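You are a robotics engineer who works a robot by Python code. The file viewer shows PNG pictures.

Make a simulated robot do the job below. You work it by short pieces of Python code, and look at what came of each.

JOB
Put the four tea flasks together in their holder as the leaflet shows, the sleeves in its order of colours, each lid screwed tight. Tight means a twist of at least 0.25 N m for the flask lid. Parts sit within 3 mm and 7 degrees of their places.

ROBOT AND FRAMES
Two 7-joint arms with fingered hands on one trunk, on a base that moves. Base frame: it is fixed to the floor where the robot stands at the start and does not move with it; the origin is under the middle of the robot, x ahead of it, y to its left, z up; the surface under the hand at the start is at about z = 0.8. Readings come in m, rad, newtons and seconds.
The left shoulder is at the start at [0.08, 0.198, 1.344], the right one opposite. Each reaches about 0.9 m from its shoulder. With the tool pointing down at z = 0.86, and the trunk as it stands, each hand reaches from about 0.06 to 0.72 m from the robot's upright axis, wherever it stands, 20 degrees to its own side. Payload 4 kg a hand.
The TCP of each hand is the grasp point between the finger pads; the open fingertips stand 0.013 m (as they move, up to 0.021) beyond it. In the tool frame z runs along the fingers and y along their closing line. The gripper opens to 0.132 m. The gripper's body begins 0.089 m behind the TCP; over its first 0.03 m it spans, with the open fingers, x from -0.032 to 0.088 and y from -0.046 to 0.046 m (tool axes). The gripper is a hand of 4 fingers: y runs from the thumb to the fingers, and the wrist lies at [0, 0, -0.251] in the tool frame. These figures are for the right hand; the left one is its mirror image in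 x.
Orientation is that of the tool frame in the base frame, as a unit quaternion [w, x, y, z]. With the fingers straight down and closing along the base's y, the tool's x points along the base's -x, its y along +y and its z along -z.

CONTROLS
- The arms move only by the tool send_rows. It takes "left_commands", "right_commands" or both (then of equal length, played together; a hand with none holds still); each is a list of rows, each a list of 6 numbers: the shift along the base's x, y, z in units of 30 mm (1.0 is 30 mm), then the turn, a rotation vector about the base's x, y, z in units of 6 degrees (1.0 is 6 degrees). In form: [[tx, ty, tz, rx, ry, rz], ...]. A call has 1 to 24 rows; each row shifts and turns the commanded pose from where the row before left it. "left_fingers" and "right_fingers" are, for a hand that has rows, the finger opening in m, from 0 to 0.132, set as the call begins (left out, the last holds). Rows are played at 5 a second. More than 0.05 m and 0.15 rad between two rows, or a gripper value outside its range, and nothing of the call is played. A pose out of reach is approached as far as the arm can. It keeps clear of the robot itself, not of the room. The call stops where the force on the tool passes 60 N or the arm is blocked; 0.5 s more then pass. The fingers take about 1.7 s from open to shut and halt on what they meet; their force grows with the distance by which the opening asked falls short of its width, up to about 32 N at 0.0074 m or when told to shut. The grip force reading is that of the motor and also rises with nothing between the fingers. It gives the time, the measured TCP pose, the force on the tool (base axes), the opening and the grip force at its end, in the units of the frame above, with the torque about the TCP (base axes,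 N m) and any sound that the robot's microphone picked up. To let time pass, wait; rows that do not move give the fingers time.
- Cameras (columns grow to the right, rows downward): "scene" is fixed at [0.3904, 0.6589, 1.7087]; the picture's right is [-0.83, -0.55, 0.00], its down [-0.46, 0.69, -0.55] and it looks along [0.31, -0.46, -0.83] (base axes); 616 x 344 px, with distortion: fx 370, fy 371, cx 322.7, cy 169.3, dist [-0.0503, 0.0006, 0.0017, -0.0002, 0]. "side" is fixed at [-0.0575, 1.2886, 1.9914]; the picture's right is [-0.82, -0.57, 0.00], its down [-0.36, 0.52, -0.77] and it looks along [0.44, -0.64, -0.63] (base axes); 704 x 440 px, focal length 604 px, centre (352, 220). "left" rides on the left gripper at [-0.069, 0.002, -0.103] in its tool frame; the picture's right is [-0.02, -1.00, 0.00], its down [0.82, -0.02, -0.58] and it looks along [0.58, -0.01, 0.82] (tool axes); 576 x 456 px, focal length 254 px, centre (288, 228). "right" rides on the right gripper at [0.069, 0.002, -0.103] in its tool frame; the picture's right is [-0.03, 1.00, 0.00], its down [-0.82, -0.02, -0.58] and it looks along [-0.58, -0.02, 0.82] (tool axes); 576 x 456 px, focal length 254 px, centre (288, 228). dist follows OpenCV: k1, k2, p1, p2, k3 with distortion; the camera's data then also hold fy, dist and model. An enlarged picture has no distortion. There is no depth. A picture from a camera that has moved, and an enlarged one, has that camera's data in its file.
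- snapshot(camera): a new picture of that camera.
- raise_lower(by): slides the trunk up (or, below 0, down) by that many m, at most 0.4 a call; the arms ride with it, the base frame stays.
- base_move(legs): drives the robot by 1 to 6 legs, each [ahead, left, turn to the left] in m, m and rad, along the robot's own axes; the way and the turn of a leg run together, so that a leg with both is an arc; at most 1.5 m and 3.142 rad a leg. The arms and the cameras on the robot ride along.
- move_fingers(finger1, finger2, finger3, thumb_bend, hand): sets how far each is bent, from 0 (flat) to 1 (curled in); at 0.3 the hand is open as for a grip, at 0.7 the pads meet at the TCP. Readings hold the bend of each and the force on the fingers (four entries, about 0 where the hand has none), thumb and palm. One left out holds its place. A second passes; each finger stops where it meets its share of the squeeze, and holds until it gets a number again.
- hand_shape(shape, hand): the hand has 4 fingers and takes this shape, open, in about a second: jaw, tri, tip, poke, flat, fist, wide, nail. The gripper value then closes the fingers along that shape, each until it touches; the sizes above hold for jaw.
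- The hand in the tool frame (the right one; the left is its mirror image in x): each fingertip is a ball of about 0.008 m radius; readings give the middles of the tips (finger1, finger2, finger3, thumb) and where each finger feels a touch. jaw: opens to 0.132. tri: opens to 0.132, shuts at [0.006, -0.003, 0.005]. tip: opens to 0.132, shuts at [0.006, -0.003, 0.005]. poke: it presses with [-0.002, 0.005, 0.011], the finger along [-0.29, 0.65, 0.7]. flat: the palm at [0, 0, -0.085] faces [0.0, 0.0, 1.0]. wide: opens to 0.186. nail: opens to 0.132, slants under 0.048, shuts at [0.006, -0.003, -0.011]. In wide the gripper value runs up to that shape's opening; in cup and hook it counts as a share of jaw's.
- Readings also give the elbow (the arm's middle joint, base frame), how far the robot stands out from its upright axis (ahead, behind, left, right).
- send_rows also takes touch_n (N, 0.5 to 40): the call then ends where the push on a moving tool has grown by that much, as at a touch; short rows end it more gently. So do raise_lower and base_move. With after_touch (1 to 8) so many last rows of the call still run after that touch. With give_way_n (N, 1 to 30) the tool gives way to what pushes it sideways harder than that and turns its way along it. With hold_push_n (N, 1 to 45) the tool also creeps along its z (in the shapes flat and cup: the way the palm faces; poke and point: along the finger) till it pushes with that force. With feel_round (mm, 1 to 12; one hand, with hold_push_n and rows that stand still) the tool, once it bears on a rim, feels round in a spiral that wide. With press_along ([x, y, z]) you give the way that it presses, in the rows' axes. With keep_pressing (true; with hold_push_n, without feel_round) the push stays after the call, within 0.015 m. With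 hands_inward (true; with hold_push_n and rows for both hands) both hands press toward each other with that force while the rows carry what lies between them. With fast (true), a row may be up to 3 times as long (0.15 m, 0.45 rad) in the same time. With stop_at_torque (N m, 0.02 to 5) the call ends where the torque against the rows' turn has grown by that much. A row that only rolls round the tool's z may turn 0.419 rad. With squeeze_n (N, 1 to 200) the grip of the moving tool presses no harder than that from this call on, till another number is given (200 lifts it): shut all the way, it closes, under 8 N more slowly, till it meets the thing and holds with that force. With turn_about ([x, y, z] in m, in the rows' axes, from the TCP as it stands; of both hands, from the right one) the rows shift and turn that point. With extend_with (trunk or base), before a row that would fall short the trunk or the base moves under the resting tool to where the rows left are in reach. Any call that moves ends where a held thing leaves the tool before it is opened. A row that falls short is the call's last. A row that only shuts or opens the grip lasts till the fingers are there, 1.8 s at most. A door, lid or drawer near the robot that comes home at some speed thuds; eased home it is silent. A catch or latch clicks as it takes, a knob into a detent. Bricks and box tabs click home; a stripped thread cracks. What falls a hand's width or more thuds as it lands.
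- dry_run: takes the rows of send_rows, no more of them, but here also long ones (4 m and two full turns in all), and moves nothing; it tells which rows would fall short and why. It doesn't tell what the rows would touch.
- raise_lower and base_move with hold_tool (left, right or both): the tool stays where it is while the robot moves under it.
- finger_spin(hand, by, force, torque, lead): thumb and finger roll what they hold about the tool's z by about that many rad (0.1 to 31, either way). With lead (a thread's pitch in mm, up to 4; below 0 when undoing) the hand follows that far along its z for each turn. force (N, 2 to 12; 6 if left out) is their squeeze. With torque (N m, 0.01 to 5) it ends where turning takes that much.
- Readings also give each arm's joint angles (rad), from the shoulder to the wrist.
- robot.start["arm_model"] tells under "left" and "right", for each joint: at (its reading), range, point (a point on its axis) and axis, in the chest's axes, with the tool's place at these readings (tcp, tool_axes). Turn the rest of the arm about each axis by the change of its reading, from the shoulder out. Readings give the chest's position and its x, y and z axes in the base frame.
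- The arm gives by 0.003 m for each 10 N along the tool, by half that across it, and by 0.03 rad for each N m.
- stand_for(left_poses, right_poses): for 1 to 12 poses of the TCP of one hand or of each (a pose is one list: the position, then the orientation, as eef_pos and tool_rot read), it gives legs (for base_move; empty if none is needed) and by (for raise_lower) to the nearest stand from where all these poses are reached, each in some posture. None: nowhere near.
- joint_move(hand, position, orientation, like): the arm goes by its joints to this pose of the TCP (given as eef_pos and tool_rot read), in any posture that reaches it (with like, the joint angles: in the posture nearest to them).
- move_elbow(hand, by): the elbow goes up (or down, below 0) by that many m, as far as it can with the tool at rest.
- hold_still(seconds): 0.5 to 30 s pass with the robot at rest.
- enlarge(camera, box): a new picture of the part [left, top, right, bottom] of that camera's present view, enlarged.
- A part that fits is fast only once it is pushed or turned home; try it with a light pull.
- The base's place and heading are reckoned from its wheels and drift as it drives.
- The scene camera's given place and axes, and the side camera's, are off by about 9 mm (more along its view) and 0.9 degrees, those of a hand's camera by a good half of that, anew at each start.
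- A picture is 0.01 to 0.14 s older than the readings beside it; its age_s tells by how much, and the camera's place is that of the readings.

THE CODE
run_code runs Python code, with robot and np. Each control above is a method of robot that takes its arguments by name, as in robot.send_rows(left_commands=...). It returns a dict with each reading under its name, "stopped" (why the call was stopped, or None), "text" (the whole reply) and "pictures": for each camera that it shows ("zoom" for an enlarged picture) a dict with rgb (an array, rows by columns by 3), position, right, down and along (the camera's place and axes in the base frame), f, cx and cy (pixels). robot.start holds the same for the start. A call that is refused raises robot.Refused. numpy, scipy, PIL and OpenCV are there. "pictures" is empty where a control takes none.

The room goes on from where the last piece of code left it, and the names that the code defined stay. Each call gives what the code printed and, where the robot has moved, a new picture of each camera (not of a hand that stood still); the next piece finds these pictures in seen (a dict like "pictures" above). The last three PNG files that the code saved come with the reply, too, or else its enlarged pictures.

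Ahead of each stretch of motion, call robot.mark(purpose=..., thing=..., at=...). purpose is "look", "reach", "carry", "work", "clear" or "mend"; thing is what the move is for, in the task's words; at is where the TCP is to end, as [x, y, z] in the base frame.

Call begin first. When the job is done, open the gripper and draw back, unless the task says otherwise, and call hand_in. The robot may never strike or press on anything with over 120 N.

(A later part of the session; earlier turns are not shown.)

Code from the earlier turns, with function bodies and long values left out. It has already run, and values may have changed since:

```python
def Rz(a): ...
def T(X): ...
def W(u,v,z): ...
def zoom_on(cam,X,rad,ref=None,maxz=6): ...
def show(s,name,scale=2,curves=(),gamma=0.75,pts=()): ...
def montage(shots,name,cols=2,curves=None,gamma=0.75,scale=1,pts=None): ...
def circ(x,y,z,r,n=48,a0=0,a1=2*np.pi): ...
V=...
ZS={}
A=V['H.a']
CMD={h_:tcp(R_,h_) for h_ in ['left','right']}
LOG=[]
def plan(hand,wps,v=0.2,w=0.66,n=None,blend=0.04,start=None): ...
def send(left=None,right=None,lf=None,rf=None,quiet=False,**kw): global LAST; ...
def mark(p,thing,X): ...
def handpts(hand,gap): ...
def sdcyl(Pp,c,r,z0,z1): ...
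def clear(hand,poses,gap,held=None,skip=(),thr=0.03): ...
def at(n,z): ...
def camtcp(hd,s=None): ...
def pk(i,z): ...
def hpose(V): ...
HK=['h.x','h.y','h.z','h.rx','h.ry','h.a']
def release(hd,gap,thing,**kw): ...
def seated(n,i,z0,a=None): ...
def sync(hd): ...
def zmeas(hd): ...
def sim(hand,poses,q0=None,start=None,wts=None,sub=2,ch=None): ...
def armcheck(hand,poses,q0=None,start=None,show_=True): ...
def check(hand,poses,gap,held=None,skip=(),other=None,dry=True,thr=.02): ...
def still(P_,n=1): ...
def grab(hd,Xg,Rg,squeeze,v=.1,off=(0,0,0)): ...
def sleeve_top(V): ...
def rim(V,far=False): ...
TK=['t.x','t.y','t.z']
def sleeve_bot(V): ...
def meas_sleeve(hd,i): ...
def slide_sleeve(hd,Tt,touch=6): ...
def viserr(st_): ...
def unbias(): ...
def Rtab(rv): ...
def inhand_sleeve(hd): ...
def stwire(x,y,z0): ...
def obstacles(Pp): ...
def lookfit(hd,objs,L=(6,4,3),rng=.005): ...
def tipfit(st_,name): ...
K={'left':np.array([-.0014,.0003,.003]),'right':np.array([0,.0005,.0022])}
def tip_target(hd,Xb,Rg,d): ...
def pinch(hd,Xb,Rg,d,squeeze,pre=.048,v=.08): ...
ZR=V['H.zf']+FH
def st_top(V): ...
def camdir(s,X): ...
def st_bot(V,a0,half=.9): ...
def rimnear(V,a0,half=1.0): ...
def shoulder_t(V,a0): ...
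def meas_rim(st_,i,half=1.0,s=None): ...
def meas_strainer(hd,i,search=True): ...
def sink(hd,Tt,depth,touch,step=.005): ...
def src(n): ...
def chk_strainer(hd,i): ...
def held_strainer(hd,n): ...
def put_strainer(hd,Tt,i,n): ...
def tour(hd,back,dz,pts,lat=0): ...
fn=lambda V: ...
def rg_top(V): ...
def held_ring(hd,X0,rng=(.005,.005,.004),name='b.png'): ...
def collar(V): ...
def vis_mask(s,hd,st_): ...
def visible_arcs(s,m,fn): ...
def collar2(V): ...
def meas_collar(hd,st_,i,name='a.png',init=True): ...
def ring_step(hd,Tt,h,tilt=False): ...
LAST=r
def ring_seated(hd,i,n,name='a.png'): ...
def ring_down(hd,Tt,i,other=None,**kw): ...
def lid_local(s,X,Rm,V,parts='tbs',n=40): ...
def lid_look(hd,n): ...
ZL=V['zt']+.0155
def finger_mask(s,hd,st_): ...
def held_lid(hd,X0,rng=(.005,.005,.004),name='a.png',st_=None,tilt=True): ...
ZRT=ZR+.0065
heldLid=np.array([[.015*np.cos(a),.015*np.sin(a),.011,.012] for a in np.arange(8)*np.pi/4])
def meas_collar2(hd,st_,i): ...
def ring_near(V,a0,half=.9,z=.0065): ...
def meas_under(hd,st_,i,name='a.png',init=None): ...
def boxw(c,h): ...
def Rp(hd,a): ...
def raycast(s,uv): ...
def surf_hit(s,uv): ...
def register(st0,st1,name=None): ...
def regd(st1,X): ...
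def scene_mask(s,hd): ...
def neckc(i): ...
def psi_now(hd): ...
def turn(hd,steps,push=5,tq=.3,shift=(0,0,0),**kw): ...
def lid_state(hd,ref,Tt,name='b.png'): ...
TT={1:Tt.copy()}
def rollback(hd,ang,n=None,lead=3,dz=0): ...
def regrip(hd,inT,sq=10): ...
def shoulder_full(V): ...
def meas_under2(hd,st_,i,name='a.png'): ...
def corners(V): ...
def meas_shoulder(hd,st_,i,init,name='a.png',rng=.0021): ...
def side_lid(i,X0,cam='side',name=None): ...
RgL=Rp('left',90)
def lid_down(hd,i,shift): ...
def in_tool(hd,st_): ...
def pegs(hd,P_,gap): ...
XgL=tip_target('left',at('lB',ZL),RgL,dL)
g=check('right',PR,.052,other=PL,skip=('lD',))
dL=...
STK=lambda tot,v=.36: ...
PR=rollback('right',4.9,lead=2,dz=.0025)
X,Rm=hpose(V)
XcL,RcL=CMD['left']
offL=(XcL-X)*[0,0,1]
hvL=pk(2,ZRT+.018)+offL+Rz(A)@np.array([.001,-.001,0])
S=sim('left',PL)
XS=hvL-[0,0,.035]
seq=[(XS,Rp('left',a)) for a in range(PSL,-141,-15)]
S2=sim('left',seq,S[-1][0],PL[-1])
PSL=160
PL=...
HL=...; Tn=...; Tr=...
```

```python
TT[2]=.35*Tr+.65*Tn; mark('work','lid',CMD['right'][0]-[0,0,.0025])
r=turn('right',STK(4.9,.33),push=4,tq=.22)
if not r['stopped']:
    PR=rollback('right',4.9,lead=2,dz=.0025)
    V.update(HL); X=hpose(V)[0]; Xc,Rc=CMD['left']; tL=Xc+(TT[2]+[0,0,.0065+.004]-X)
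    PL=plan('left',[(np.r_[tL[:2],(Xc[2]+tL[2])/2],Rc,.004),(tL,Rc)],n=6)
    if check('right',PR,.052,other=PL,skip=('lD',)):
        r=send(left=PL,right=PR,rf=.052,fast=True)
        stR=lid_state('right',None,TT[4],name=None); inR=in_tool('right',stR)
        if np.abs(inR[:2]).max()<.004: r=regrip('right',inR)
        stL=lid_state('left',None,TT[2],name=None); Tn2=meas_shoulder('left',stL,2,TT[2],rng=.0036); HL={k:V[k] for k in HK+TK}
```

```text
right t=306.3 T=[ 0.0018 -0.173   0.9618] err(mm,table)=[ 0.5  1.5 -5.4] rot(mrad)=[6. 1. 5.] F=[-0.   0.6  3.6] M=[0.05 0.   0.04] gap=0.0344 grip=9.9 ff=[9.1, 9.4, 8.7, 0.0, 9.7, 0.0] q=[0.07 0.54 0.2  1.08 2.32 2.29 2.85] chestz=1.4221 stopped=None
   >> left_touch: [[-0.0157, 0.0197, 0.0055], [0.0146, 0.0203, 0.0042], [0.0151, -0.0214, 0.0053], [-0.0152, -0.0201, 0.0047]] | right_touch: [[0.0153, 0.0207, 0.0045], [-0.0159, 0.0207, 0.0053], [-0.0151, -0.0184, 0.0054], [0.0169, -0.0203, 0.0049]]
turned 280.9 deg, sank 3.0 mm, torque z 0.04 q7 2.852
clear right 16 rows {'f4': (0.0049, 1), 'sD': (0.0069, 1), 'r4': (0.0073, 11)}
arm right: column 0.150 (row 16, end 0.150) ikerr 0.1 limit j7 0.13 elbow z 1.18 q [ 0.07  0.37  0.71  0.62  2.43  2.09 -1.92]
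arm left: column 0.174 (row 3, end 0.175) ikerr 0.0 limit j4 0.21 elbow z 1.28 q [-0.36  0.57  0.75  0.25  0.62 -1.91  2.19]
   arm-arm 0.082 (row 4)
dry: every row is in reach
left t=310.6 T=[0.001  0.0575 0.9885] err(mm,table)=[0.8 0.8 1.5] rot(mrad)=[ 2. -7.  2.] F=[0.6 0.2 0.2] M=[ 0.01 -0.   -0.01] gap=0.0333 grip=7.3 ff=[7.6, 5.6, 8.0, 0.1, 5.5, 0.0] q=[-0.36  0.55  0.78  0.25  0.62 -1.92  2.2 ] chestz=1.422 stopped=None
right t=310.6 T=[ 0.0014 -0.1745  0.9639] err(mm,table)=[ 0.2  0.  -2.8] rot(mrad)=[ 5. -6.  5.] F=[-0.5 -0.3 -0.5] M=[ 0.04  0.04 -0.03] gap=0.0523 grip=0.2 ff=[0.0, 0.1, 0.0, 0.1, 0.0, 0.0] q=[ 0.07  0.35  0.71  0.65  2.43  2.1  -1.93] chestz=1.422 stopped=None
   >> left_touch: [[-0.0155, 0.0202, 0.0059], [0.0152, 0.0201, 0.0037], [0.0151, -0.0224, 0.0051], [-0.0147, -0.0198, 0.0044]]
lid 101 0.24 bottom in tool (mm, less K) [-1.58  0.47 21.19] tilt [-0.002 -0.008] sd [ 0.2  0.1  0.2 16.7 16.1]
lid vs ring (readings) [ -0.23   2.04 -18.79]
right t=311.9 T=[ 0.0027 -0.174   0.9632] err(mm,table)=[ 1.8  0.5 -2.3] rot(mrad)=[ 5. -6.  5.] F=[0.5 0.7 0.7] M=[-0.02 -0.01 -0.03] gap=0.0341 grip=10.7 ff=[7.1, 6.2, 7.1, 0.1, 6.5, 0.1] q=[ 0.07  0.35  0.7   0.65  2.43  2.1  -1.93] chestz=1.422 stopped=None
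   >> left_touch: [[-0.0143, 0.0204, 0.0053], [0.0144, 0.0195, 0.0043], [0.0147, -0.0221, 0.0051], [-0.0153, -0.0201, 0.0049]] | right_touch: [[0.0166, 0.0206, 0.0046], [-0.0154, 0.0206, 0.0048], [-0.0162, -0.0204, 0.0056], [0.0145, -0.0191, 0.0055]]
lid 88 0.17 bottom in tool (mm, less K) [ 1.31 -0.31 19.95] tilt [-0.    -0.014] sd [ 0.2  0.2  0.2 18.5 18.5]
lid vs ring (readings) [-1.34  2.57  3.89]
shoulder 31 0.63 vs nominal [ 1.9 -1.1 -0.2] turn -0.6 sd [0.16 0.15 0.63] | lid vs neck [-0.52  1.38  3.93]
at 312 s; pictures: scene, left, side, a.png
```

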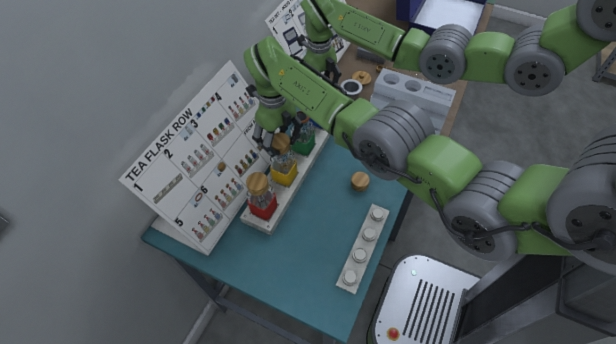

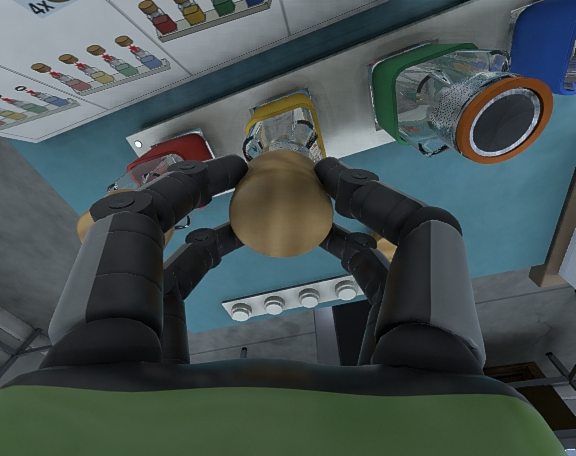

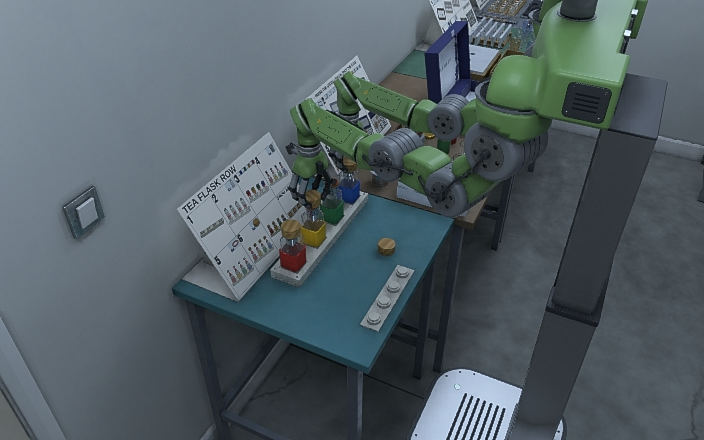

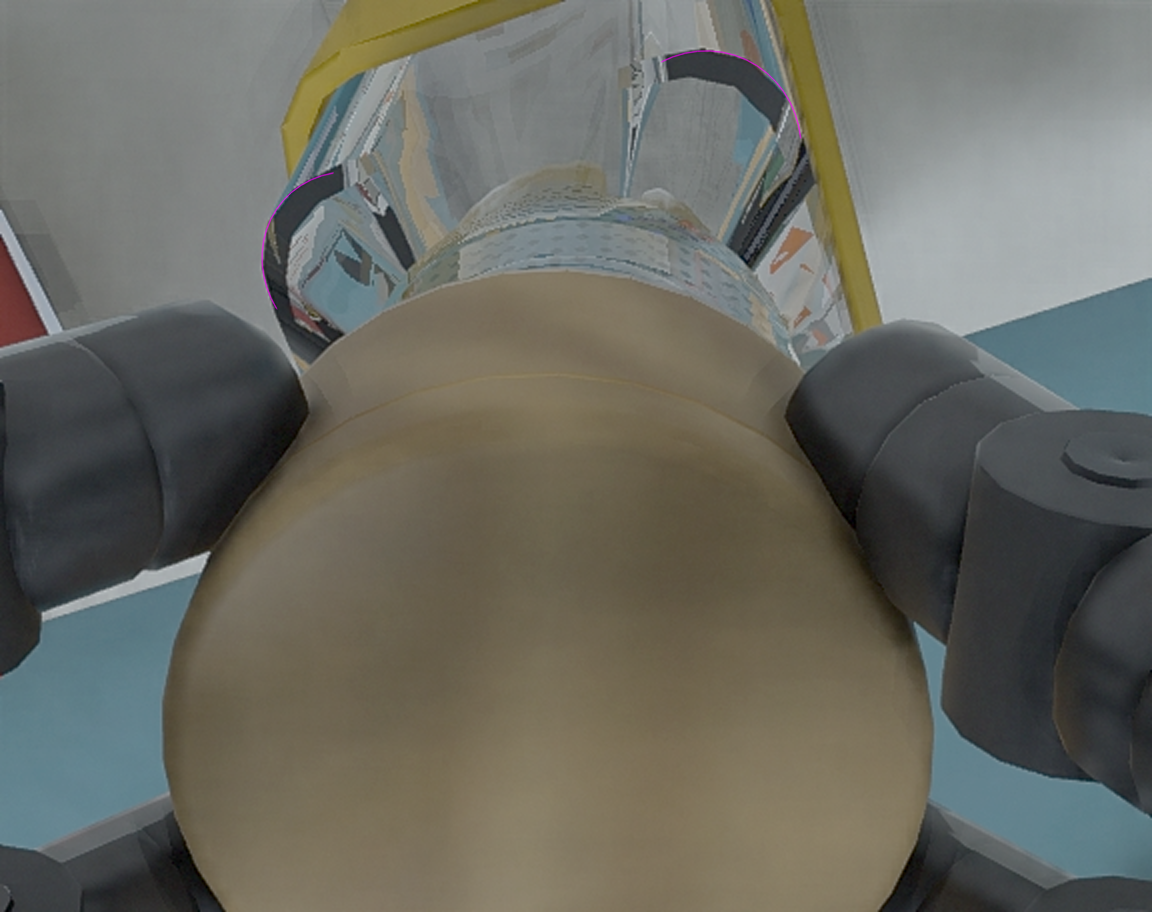

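```python
def finish(hd,steps):
    r=turn(hd,steps,push=4,tq=.24)
    if r['stopped'] and 'torque' in r['stopped']:
        sync(hd); t0=r[hd+'_wrist_torque'][2]; r=turn(hd,[.04]*10,push=4,tq=max(.38-max(t0,0),.1)); sync(hd)
    return r
mark('work','lid',CMD['right'][0]-[0,0,.002]); r=finish('right',[.08,.18]+[.26]*8+[.18]*14)
stR=lid_state('right',None,TT[4],name='a.png')
```

```text
right t=316.1 T=[ 0.0019 -0.1746  0.9613] err(mm,table)=[ 1.  -0.2 -4.2] rot(mrad)=[   5.    5. 1253.] F=[0.1 0.2 0.9] M=[ 0.   -0.04 -0.18] gap=0.0338 grip=9.9 ff=[10.8, 10.3, 9.4, 0.0, 9.8, 0.0] q=[0.07 0.5  0.29 1.   2.33 2.26 1.59] chestz=1.422 stopped=stopped in row 19 (right hand): the torque grew by the amount asked; the commanded pose is now the measured one
   >> left_touch: [[-0.0151, 0.0193, 0.0049], [0.0147, 0.02, 0.0059], [0.0151, -0.022, 0.0054], [-0.0149, -0.0204, 0.0052]] | right_touch: [[0.0158, 0.0201, 0.0059], [-0.0162, 0.0199, 0.0044], [-0.016, -0.0201, 0.0045], [0.0159, -0.0197, 0.0055]] | stopped in row 19 (right hand): the torque grew by the amount asked; the commanded pose is now the measured one
turned 206.9 deg, sank 2.7 mm, torque z -0.18 q7 1.587
right t=317.6 T=[ 0.002  -0.1744  0.9611] err(mm,table)=[ 1.2 -0.2  0.6] rot(mrad)=[  2.   5. 261.] F=[ 0.3 -0.2  0.9] M=[0.   0.01 0.25] gap=0.034 grip=10.4 ff=[11.9, 8.6, 10.9, 0.1, 8.9, 0.0] q=[0.07 0.51 0.27 1.01 2.33 2.26 1.72] chestz=1.422 stopped=stopped in row 6 (right hand): the torque grew by the amount asked; the commanded pose is now the measured one
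   >> left_touch: [[-0.014, 0.0195, 0.0051], [0.015, 0.0211, 0.0053], [0.0154, -0.0221, 0.0046], [-0.0144, -0.0203, 0.005]] | right_touch: [[0.0158, 0.0203, 0.0052], [-0.0159, 0.0202, 0.0052], [-0.0156, -0.0199, 0.0059], [0.0155, -0.0188, 0.0058]] | stopped in row 6 (right hand): the torque grew by the amount asked; the commanded pose is now the measured one
turned 8.0 deg, sank 0.2 mm, torque z 0.25 q7 1.719
lid 89 0.16 bottom in tool (mm, less K) [-2.07  0.45 19.12] tilt [0.011 0.008] sd [ 0.2  0.2  0.2 16.7 18. ]
lid vs ring (readings) [  0.93   0.41 -21.96]
at 318 s; pictures: scene, right, side, a.png
```

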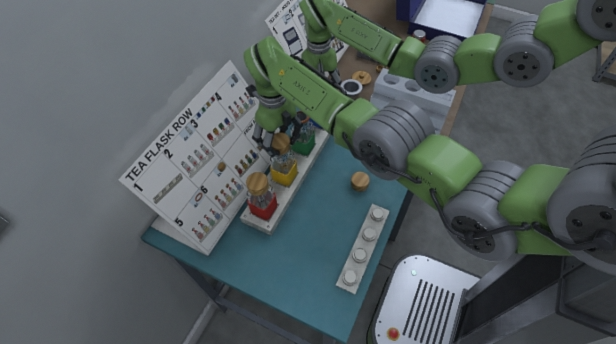

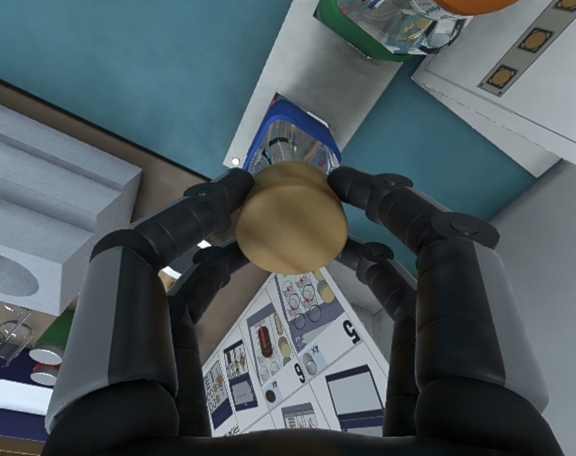

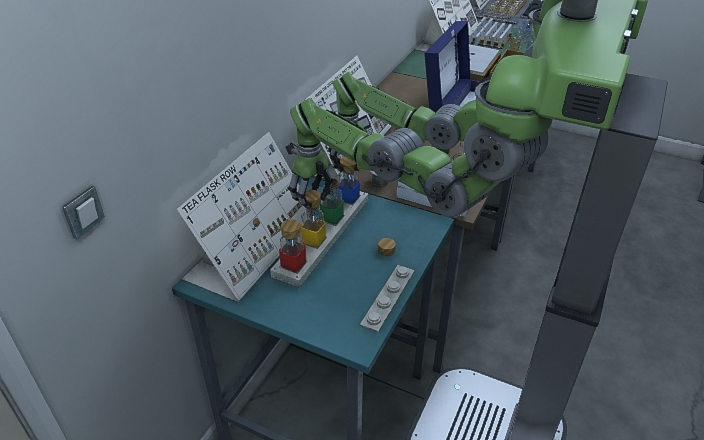

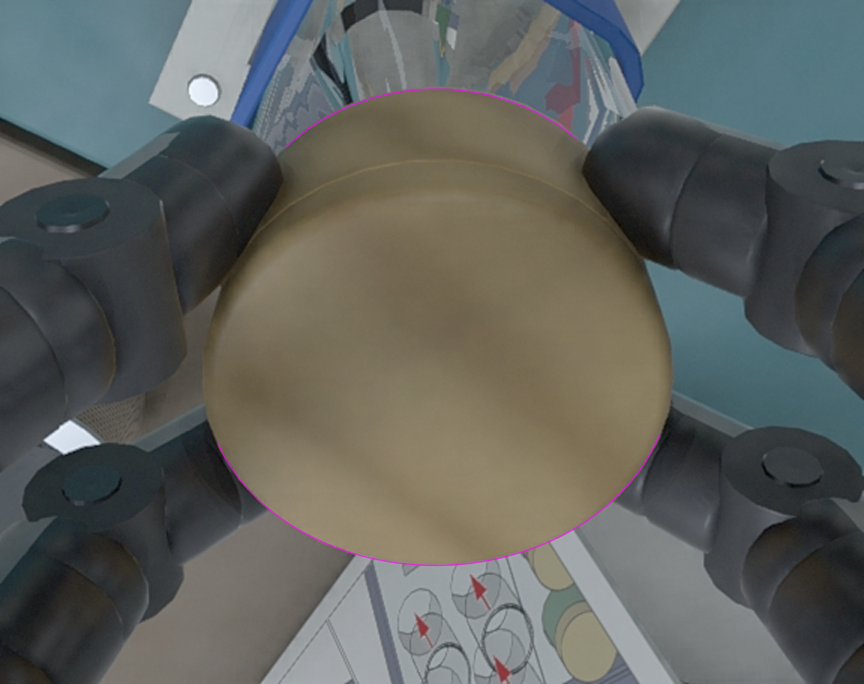

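```python
def snug(hd,goal=.40):
    sync(hd); t0=LAST[hd+'_wrist_torque'][2]; r=turn(hd,[.03]*14,push=4,tq=max(goal-t0,.1)); sync(hd); return r
def finish(hd,steps):
    r=turn(hd,steps,push=4,tq=.24)
    if r['stopped'] and 'torque' in r['stopped']: r=snug(hd)
    return r
r=snug('right'); stR=lid_state('right',None,TT[4],name='a.png')
```

```text
right t=318.6 T=[ 0.0019 -0.1744  0.9611] err(mm,table)=[ 1.2 -0.9  0.8] rot(mrad)=[  1.  -3. 408.] F=[-0.7  0.4  1.6] M=[ 0.04 -0.02  0.28] gap=0.0339 grip=10.1 ff=[11.9, 8.6, 11.1, 0.0, 9.0, 0.1] q=[0.07 0.51 0.27 1.01 2.33 2.26 1.73] chestz=1.422 stopped=stopped in row 3 (right hand): the torque grew by the amount asked; the commanded pose is now the measured one
   >> left_touch: [[-0.0149, 0.0198, 0.0051], [0.0154, 0.0208, 0.0051], [0.0157, -0.022, 0.0045], [-0.0148, -0.0204, 0.0056]] | right_touch: [[0.0154, 0.0193, 0.0049], [-0.016, 0.0207, 0.0054], [-0.0158, -0.0196, 0.0037], [0.0165, -0.0193, 0.005]] | stopped in row 3 (right hand): the torque grew by the amount asked; the commanded pose is now the measured one
turned 0.6 deg, sank -0.1 mm, torque z 0.28 q7 1.731
lid 89 0.16 bottom in tool (mm, less K) [-2.11  0.47 19.06] tilt [0.012 0.008] sd [ 0.2  0.2  0.2 16.6 18. ]
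lid vs ring (readings) [  1.33  -0.69 -21.63]
at 319 s; pictures: scene, side, a.png
```

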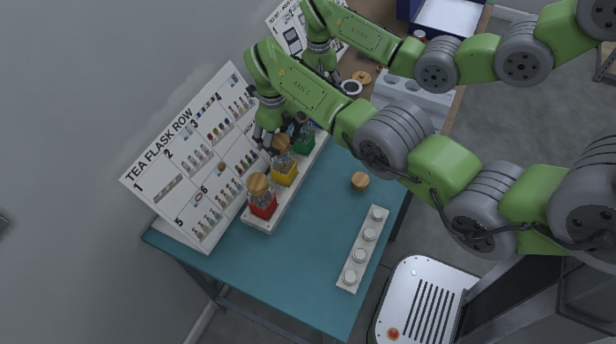

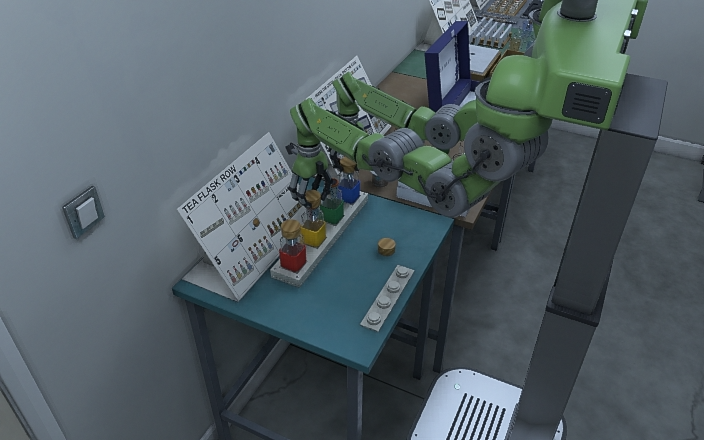

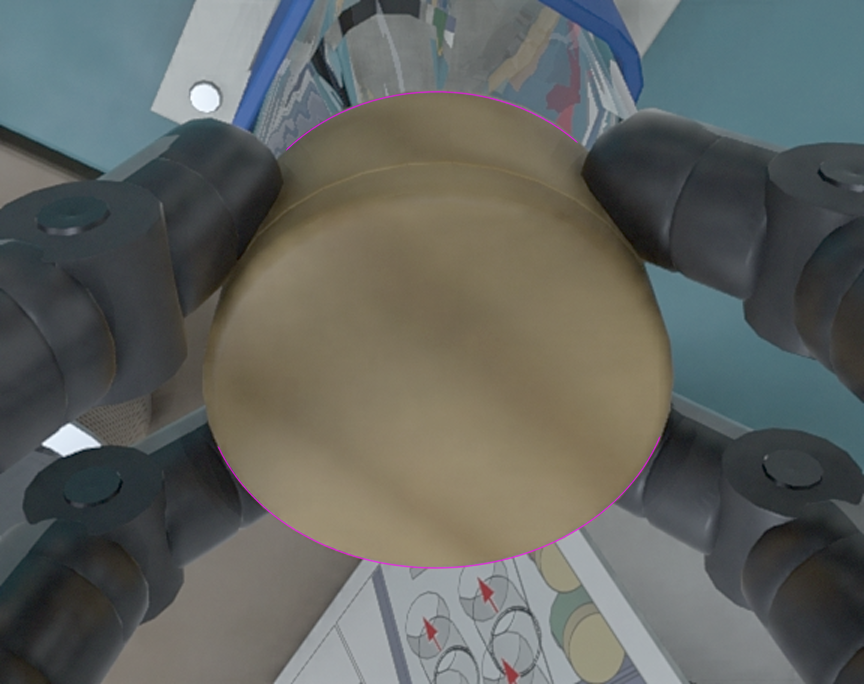

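```python
seated('lD',4,ZRT-.021); r=release('right',.06,'lid'); sync('right'); ps=psi_now('right'); print(ps)
for PSG in (75,50,25):
    RgR=Rp('right',PSG); XhR=tip_target('right',at('lC',ZL+.042),RgR,[-1,0,1.5])
    PR=still(plan('right',[(CMD['right'][0]+[0,0,.05],Rp('right',ps+10),.018),(W(-.1,-.12,1.0),Rp('right',ps+.5*(PSG-ps)),.06),(XhR+[0,0,.04],Rp('right',PSG-6),.03),(XhR,RgR)],v=.21,w=.72))
    g=check('right',PR,.06)
    if g and armcheck('right',PR,show_=False)[0]>0: break
if g:
    mark('reach','lid',XhR-[0,0,.042]); r=send(right=PR); dR=lid_look('right','lC')
    V.update(HL); dep=lid_down('left',2,(.75,-1.6,0))
```

```text
>> left_touch: [[-0.0153, 0.0199, 0.0048], [0.015, 0.021, 0.0055], [0.0146, -0.022, 0.0055], [-0.0151, -0.0198, 0.005]]
-60.23839061962696
clear right 20 rows {'f4': (0.0106, 1), 'sD': (0.0125, 1), 'r4': (0.0125, 1), 'lD': (0.0067, 1), 'lC': (0.0186, 20)}
arm right: column 0.042 (row 16, end 0.046) ikerr 0.1 limit j6 0.27 elbow z 1.12 q [-0.32 -0.29  0.66  1.3   2.45  2.05 -0.1 ]
   arm-arm 0.063 (row 16)
dry: every row is in reach
right t=324.1 T=[-0.1954 -0.0291  0.86  ] err(mm,table)=[-0.5 -0.7  0.5] rot(mrad)=[ 1. -2. -2.] F=[-0.1  0.   0.4] M=[ 0.01 -0.01 -0.02] gap=0.0592 grip=0.2 ff=[0.1, 0.0, 0.0, 0.0, 0.1, 0.0] q=[-0.31 -0.29  0.65  1.32  2.44  2.07 -0.12] chestz=1.4208 stopped=None
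   >> left_touch: [[-0.0149, 0.02, 0.0055], [0.0151, 0.0211, 0.0048], [0.0148, -0.022, 0.0049], [-0.0147, -0.0201, 0.0056]]
lC 121 0.13 extra [ 0.9 -0.6  1.6]
   seen err [ 0.3 -1.   3.1]
left t=325.7 T=[0.0017 0.0565 0.9787] err(mm,table)=[ 0.7  1.4 16.2] rot(mrad)=[-0. -8.  2.] F=[-0.9 -0.2  1.6] M=[-0.03 -0.01  0.  ] gap=0.0341 grip=9.1 ff=[9.9, 7.6, 9.8, 0.0, 7.2, 0.0] q=[-0.36  0.57  0.71  0.29  0.61 -1.9   2.19] chestz=1.4198 stopped=stopped in row 6 (left hand): the force on the tool changed by as much as was asked; the commanded pose now lies on the row's line, as far along as the tool got
   >> left_touch: [[-0.0157, 0.0195, 0.0045], [0.0147, 0.0209, 0.0033], [0.0146, -0.022, 0.0049], [-0.0155, -0.0195, 0.004]] | stopped in row 6 (left hand): the force on the tool changed by as much as was asked; the commanded pose now lies on the row's line, as far along as the tool got
lid bottom below ring top (mm) 5.6
lid 89 0.2 bottom in tool (mm, less K) [ 1.2  -0.35 19.49] tilt [-0.012 -0.011] sd [ 0.2  0.2  0.2 18.5 18.4]
lid vs ring (readings) [ 0.35  0.3  -4.99]
shoulder 26 0.57 vs nominal [ 2.6 -1.6  0.1] turn -0.9 sd [0.19 0.16 0.72] | lid vs neck [ 0.49 -0.44 -5.24]
at 326 s; pictures: scene, right, left, side, a.png
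```

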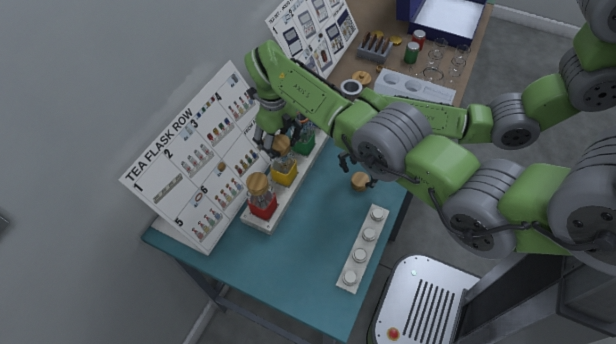

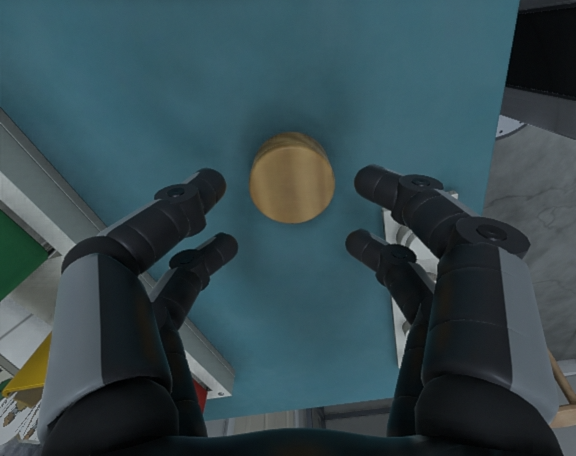

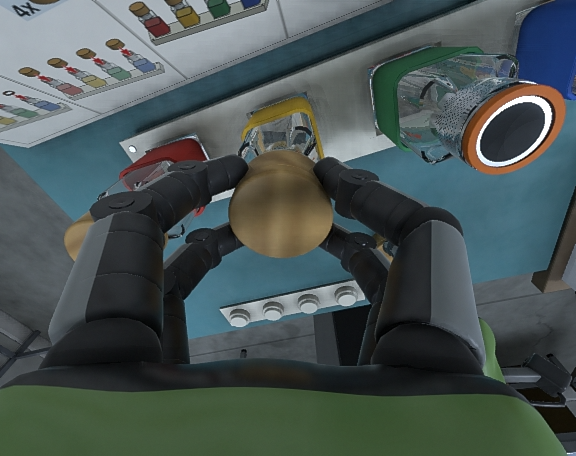

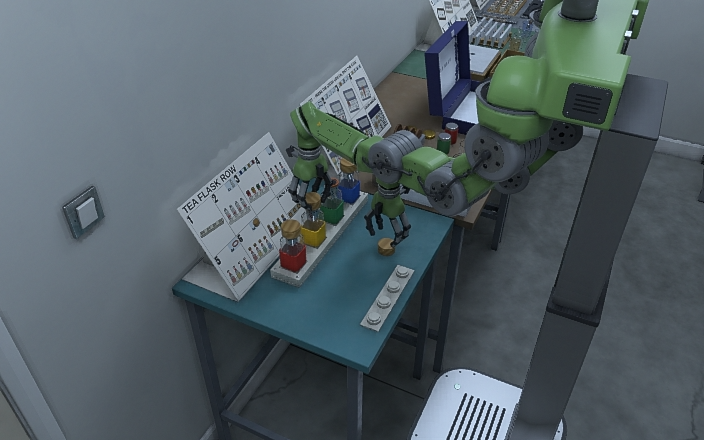

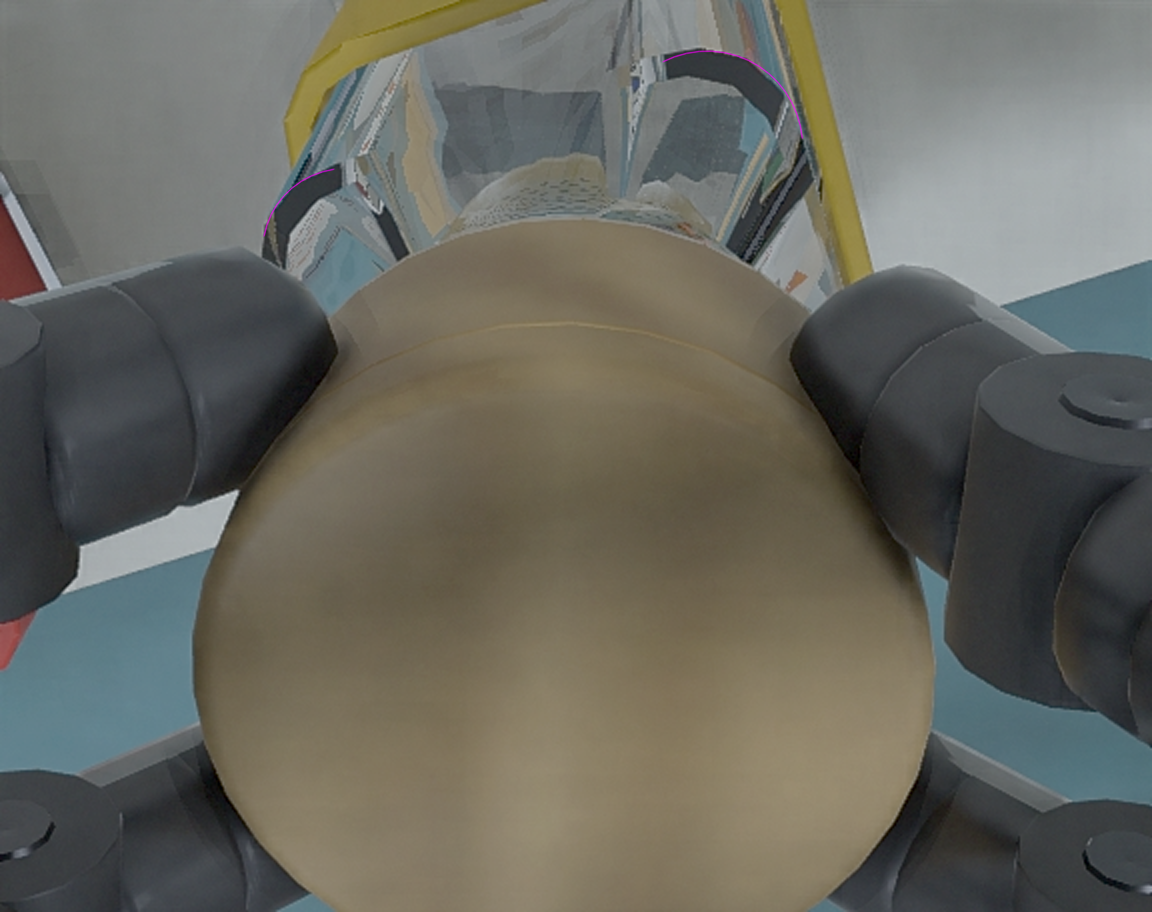

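```python
st=lid_state('left',None,TT[2])
```

```text
lid 89 0.19 bottom in tool (mm, less K) [ 1.2  -0.35 19.49] tilt [-0.012 -0.011] sd [ 0.2  0.2  0.2 18.5 18.4]
lid vs ring (readings) [ 0.35  0.3  -4.99]
at 326 s; pictures: b.png
```

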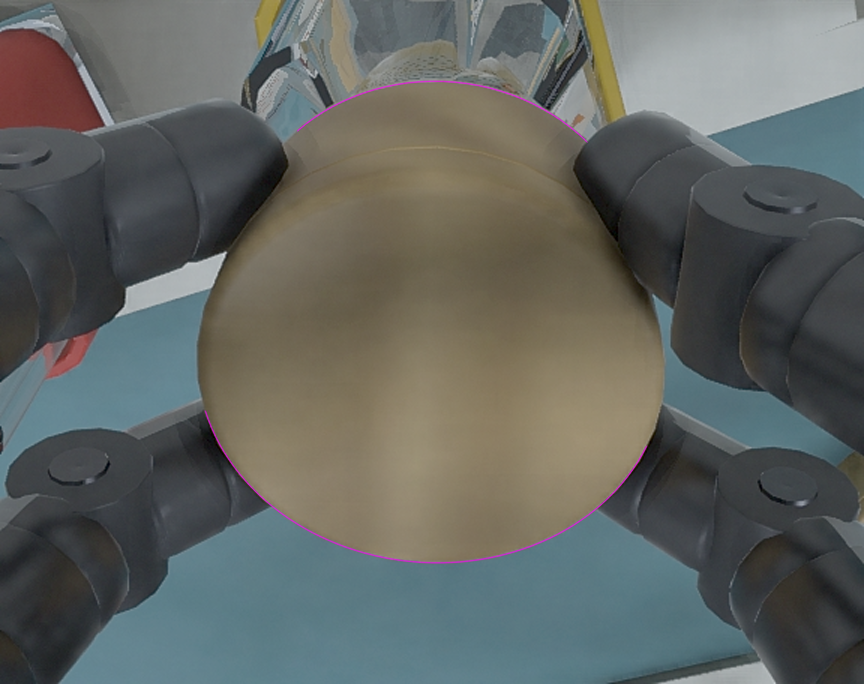

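```python
sh=[]
for c in ['scene','side','right']:
    s=zoom_on(c,pk(2,ZR),.05)
    if s is not None: sh.append(s)
montage(sh,'a.png',cols=2,gamma=.7)
print(LAST['left_contact_force'],LAST['left_wrist_torque'])
```

```text
[-0.9, -0.3, 1.6] [-0.03, -0.01, 0.0]
at 326 s; pictures: a.png
```

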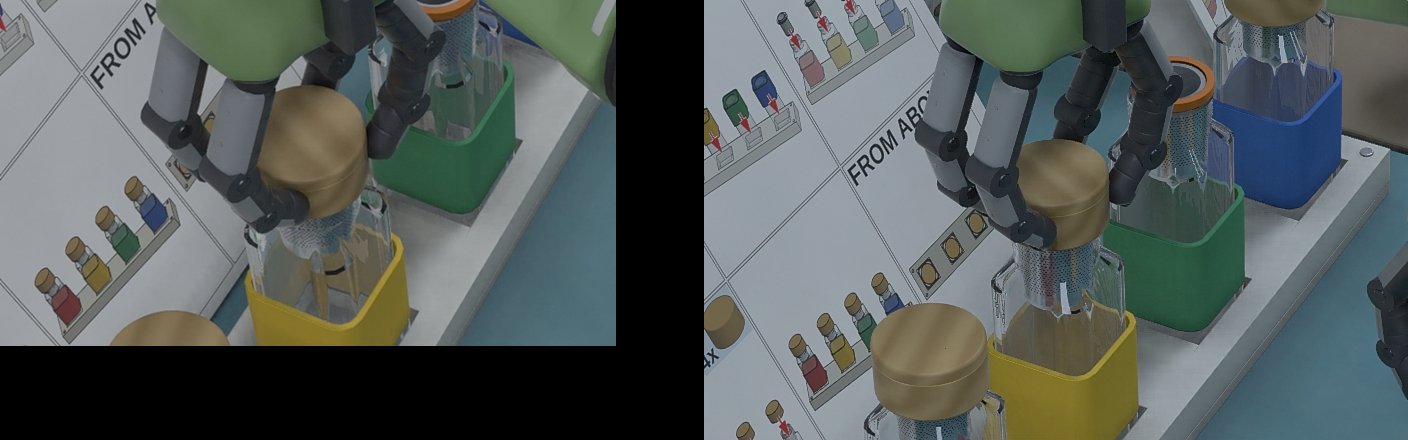

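```python
for c,r,p in LOG[-6:]:
    print(r['t'],np.round(T(r['left_eef_pos']),4),r['left_contact_force'],r['left_wrist_torque'],r['left_finger forces'],r['stopped'])
print(LAST['text'])
# earlier catch on P1
for k,(c,r,p) in enumerate(LOG):
    if r['t']>225 and r['t']<262: print(k,r['t'],np.round(T(r['left_eef_pos']),4),r['left_contact_force'],r['left_wrist_torque'],(r['stopped'] or '')[:60])
```

```text
316.1 [0.0012 0.0575 0.9884] [0.0, 0.2, -0.2] [0.02, -0.02, -0.02] [7.7, 5.8, 8.2, 0.1, 6.7, 0.1] stopped in row 19 (right hand): the torque grew by the amount asked; the commanded pose is now the measured one
317.6 [0.001  0.0576 0.9885] [0.0, -1.0, -0.4] [-0.01, -0.02, 0.0] [7.8, 5.8, 8.2, 0.1, 6.6, 0.1] stopped in row 6 (right hand): the torque grew by the amount asked; the commanded pose is now the measured one
318.6 [0.001  0.0576 0.9885] [0.1, 0.2, 0.1] [0.01, -0.01, -0.04] [7.7, 5.9, 8.2, 0.1, 6.6, 0.0] stopped in row 3 (right hand): the torque grew by the amount asked; the commanded pose is now the measured one
319.9 [0.0009 0.0574 0.9885] [-0.1, 0.4, -0.3] [-0.03, -0.04, 0.01] [7.7, 5.8, 8.1, 0.0, 6.6, 0.0] None
324.1 [0.0009 0.0579 0.9884] [0.3, 0.3, -0.7] [0.01, -0.02, 0.01] [7.7, 5.8, 8.2, 0.0, 6.6, 0.1] None
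325.7 [0.0017 0.0565 0.9787] [-0.9, -0.3, 1.6] [-0.03, -0.01, 0.0] [9.9, 7.6, 9.8, 0.0, 7.2, 0.0] stopped in row 6 (left hand): the force on the tool changed by as much as was asked; the commanded pose now lies on the row's line, as far along as the tool got
t: 325.7
left_eef_pos: [0.7913, 0.24, 0.9787]
left_tool_rot: [0.004, 0.098, 0.995, 0.001]
left_contact_force: [-0.9, -0.3, 1.6]
left_wrist_torque: [-0.03, -0.01, 0.0]
left_finger_gap: 0.0341
left_grip_force: 9.1
left_shape: jaw
left_bend: [0.61, 0.61, 0.59, 0.6]
left_finger forces: [9.9, 7.6, 9.8, 0.0, 7.2, 0.0]
left_fingertips: [[-0.0183, 0.0235, 0.0047], [0.0179, 0.0232, 0.0038], [0.0181, -0.0254, 0.005], [-0.0186, -0.0235, 0.0047]]
left_touch: [[-0.0157, 0.0195, 0.0045], [0.0147, 0.0209, 0.0033], [0.0146, -0.022, 0.0049], [-0.0155, -0.0195, 0.004]]
left_joint angles: [-0.365, 0.574, 0.709, 0.29, 0.611, -1.904, 2.192]
left_elbow: [0.4878, 0.3002, 1.2649]
right_eef_pos: [0.6095, 0.1256, 0.8603]
right_tool_rot: [0.001, -0.665, 0.747, 0.0]
right_contact_force: [-0.1, 0.8, 0.7]
right_wrist_torque: [0.0, 0.0, 0.0]
right_finger_gap: 0.0592
right_grip_force: 0.1
right_shape: jaw
right_bend: [0.52, 0.52, 0.52, 0.52]
right_finger forces: [0.0, 0.0, 0.0, 0.0, 0.0, 0.1]
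right_fingertips: [[0.0185, 0.038, 0.0053], [-0.0185, 0.0369, 0.0044], [-0.0187, -0.0371, 0.0041], [0.0187, -0.0378, 0.0047]]
right_joint angles: [-0.312, -0.3, 0.668, 1.312, 2.445, 2.068, -0.115]
right_elbow: [0.3312, -0.0126, 1.1162]
left joints allow a turn about the tool's z of: [5.236, -0.873]
trunk travel left (down, up): [-0.83, 0.01]
robot x, y, heading: [0.1853, 0.149, 0.153]
stands out: [0.707, 0.275, 0.285, 0.284]
chest position: [0.1881, 0.1491, 1.4198]
chest axes: [[0.9879, 0.1553, -0.0026], [-0.1553, 0.9879, 0.0004], [0.0026, 0.0, 1.0]]
stops so far: 2
stopped in row 6 (left hand): the force on the tool changed by as much as was asked; the commanded pose now lies on the row's line, as far along as the tool got
93 225.8 [0.0005 0.1692 1.0082] [-0.4, 0.0, -0.3] [-0.01, 0.01, 0.0] 
94 227.0 [0.0006 0.1696 1.0083] [-0.4, -0.5, -0.3] [0.0, 0.01, -0.02] 
95 228.1 [-0.0003  0.169   1.0076] [0.4, 0.2, -0.8] [0.02, 0.0, -0.03] 
96 229.5 [-0.0002  0.1689  1.0075] [0.5, -0.2, -0.9] [0.02, -0.03, -0.03] 
97 232.3 [0.001  0.1681 0.9875] [0.5, -0.1, 0.0] [0.03, -0.02, -0.01] 
98 234.3 [0.0035 0.1684 0.9763] [0.2, -0.1, 0.6] [0.0, -0.01, -0.01] stopped in row 7 (left hand): the force on the tool changed 
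99 236.0 [0.0009 0.1715 0.9721] [0.0, -0.5, 1.2] [0.0, -0.05, -0.02] stopped in row 6 (left hand): the force on the tool changed 
100 238.8 [0.0016 0.171  0.9696] [-0.4, -0.8, 3.3] [-0.08, 0.04, 0.05] 
101 242.3 [0.001  0.1716 0.9684] [0.0, 0.8, 3.0] [0.0, -0.05, 0.03] 
102 246.8 [0.002  0.1703 0.9667] [-0.8, -1.0, -0.1] [0.03, -0.03, 0.02] 
103 248.2 [0.001  0.1702 0.9679] [0.0, -0.6, 0.1] [0.0, 0.01, 0.04] 
104 253.5 [0.0017 0.1708 0.9649] [-1.3, 0.9, 3.0] [0.02, 0.05, 0.03] 
105 258.0 [0.0034 0.17   0.9635] [-0.3, -0.8, -0.3] [0.04, 0.03, -0.01] 
106 259.3 [0.0025 0.1719 0.965 ] [-1.2, -0.6, 0.5] [0.01, 0.02, -0.03]
at 326 s; pictures: none, as the robot has not moved
```

```python
r=robot.hold_still(seconds=2.0)
print({k:v for k,v in r.items() if 'force' in k or 'torque' in k or 'eef' in k})
print(np.round(Rz(-A)@np.array(r['left_contact_force']),2),np.round(Rz(-A)@np.array(r['left_wrist_torque']),3))
print(T(CMD['left'][0]),T(r['left_eef_pos']),T(camtcp('left')[0]))
```

```text
{'left_eef_pos': [0.791, 0.2399, 0.9788], 'left_contact_force': [0.8, 0.3, 1.8], 'left_mean force': [-0.04, -0.06, 1.51], 'left_wrist_torque': [-0.02, -0.02, 0.0], 'left_grip_force': 6.5, 'left_finger forces': [8.6, 6.0, 8.0, 0.0, 5.0, 0.1], 'right_eef_pos': [0.6092, 0.1256, 0.8605], 'right_contact_force': [-0.1, 0.1, -1.2], 'right_mean force': [0.14, -0.16, 0.04], 'right_wrist_torque': [0.0, 0.0, 0.01], 'right_grip_force': 0.1, 'right_finger forces': [0.0, 0.1, 0.1, 0.0, 0.1, 0.1]}
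[0.84 0.18 1.8 ] [-0.023 -0.017  0.   ]
[0.0009 0.0551 0.9775] [0.0014 0.0565 0.9788] [0.0025 0.0553 0.9777]
at 328 s; pictures: scene, side
```

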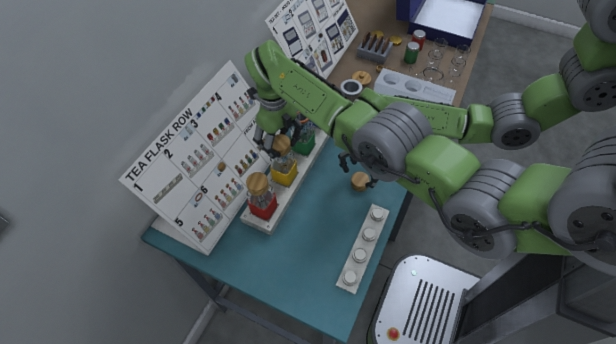

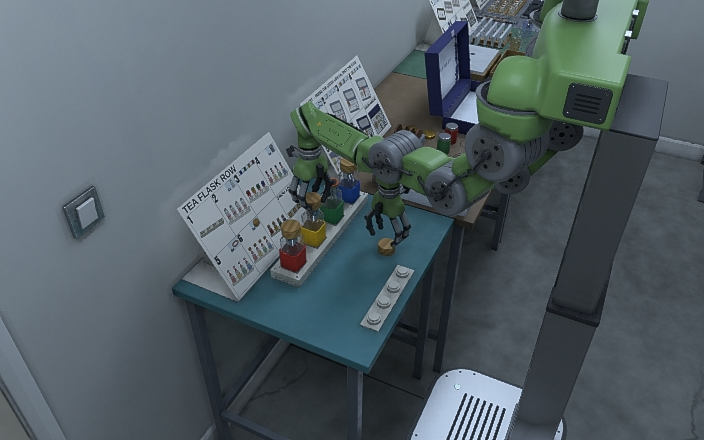

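```python
hd='left'
z0=zmeas(hd); h0=V['h.z']-V['t.z']-.0065
mark('work','lid',CMD[hd][0]-[0,0,.0065])
r=send(left=[CMD[hd]]*2,hold_push_n=4,feel_round=2,squeeze_n=10)
print(r['text'][-400:])
print('depth',round(((z0-zmeas(hd))-h0)*1000,1))
st=lid_state(hd,None,TT[2],name='b.png'); meas_shoulder(hd,st,2,np.r_[hpose(V)[0][:2],ZR])
```

```text
left t=335.4 T=[0.0046 0.0551 0.9707] err(mm,table)=[ 3.7 -0.1 -6.8] rot(mrad)=[14. 15.  2.] F=[-0.1 -0.4  0.9] M=[-0.07 -0.02  0.  ] gap=0.0347 grip=10.2 ff=[10.9, 9.2, 12.0, 0.0, 9.0, 0.0] q=[-0.37  0.65  0.63  0.25  0.59 -1.88  2.18] chestz=1.4198 stopped=stopped in row 2 (left hand): it sank and bears again, or is held from two sides; the commanded pose is now the measured one
   >> left_touch: [[-0.0154, 0.0193, 0.0049], [0.0156, 0.0204, 0.0033], [0.0152, -0.022, 0.0038], [-0.0163, -0.0203, 0.0046]] | the left tool went since the first touch: [0.0024, 0.0001, -0.0064] | stopped in row 2 (left hand): it sank and bears again, or is held from two sides; the commanded pose is now the measured one
trunk travel left (down, up): [-0.83, 0.01]
robot x, y, heading: [0.1853, 0.149, 0.153]
stands out: [0.712, 0.275, 0.285, 0.284]
chest position: [0.1877, 0.1492, 1.4198]
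chest axes: [[0.9879, 0.1552, -0.0023], [-0.1552, 0.9879, 0.0003], [0.0023, 0.0001, 1.0]]
stops so far: 2
stopped in row 2 (left hand): it sank and bears again, or is held from two sides; the commanded pose is now the measured one
depth 12.4
lid 87 0.15 bottom in tool (mm, less K) [ 1.19 -0.54 19.04] tilt [-0.003 -0.   ] sd [ 0.2  0.2  0.2 18.3 17.8]
lid vs ring (readings) [  1.14   0.93 -10.84]
shoulder 23 0.38 vs nominal [ 3.2 -1.2 -0.1] turn -0.0 sd [0.21 0.15 0.75] | lid vs neck [  0.66  -0.19 -10.94]
at 335 s; pictures: scene, left, side, b.png, a.png
```

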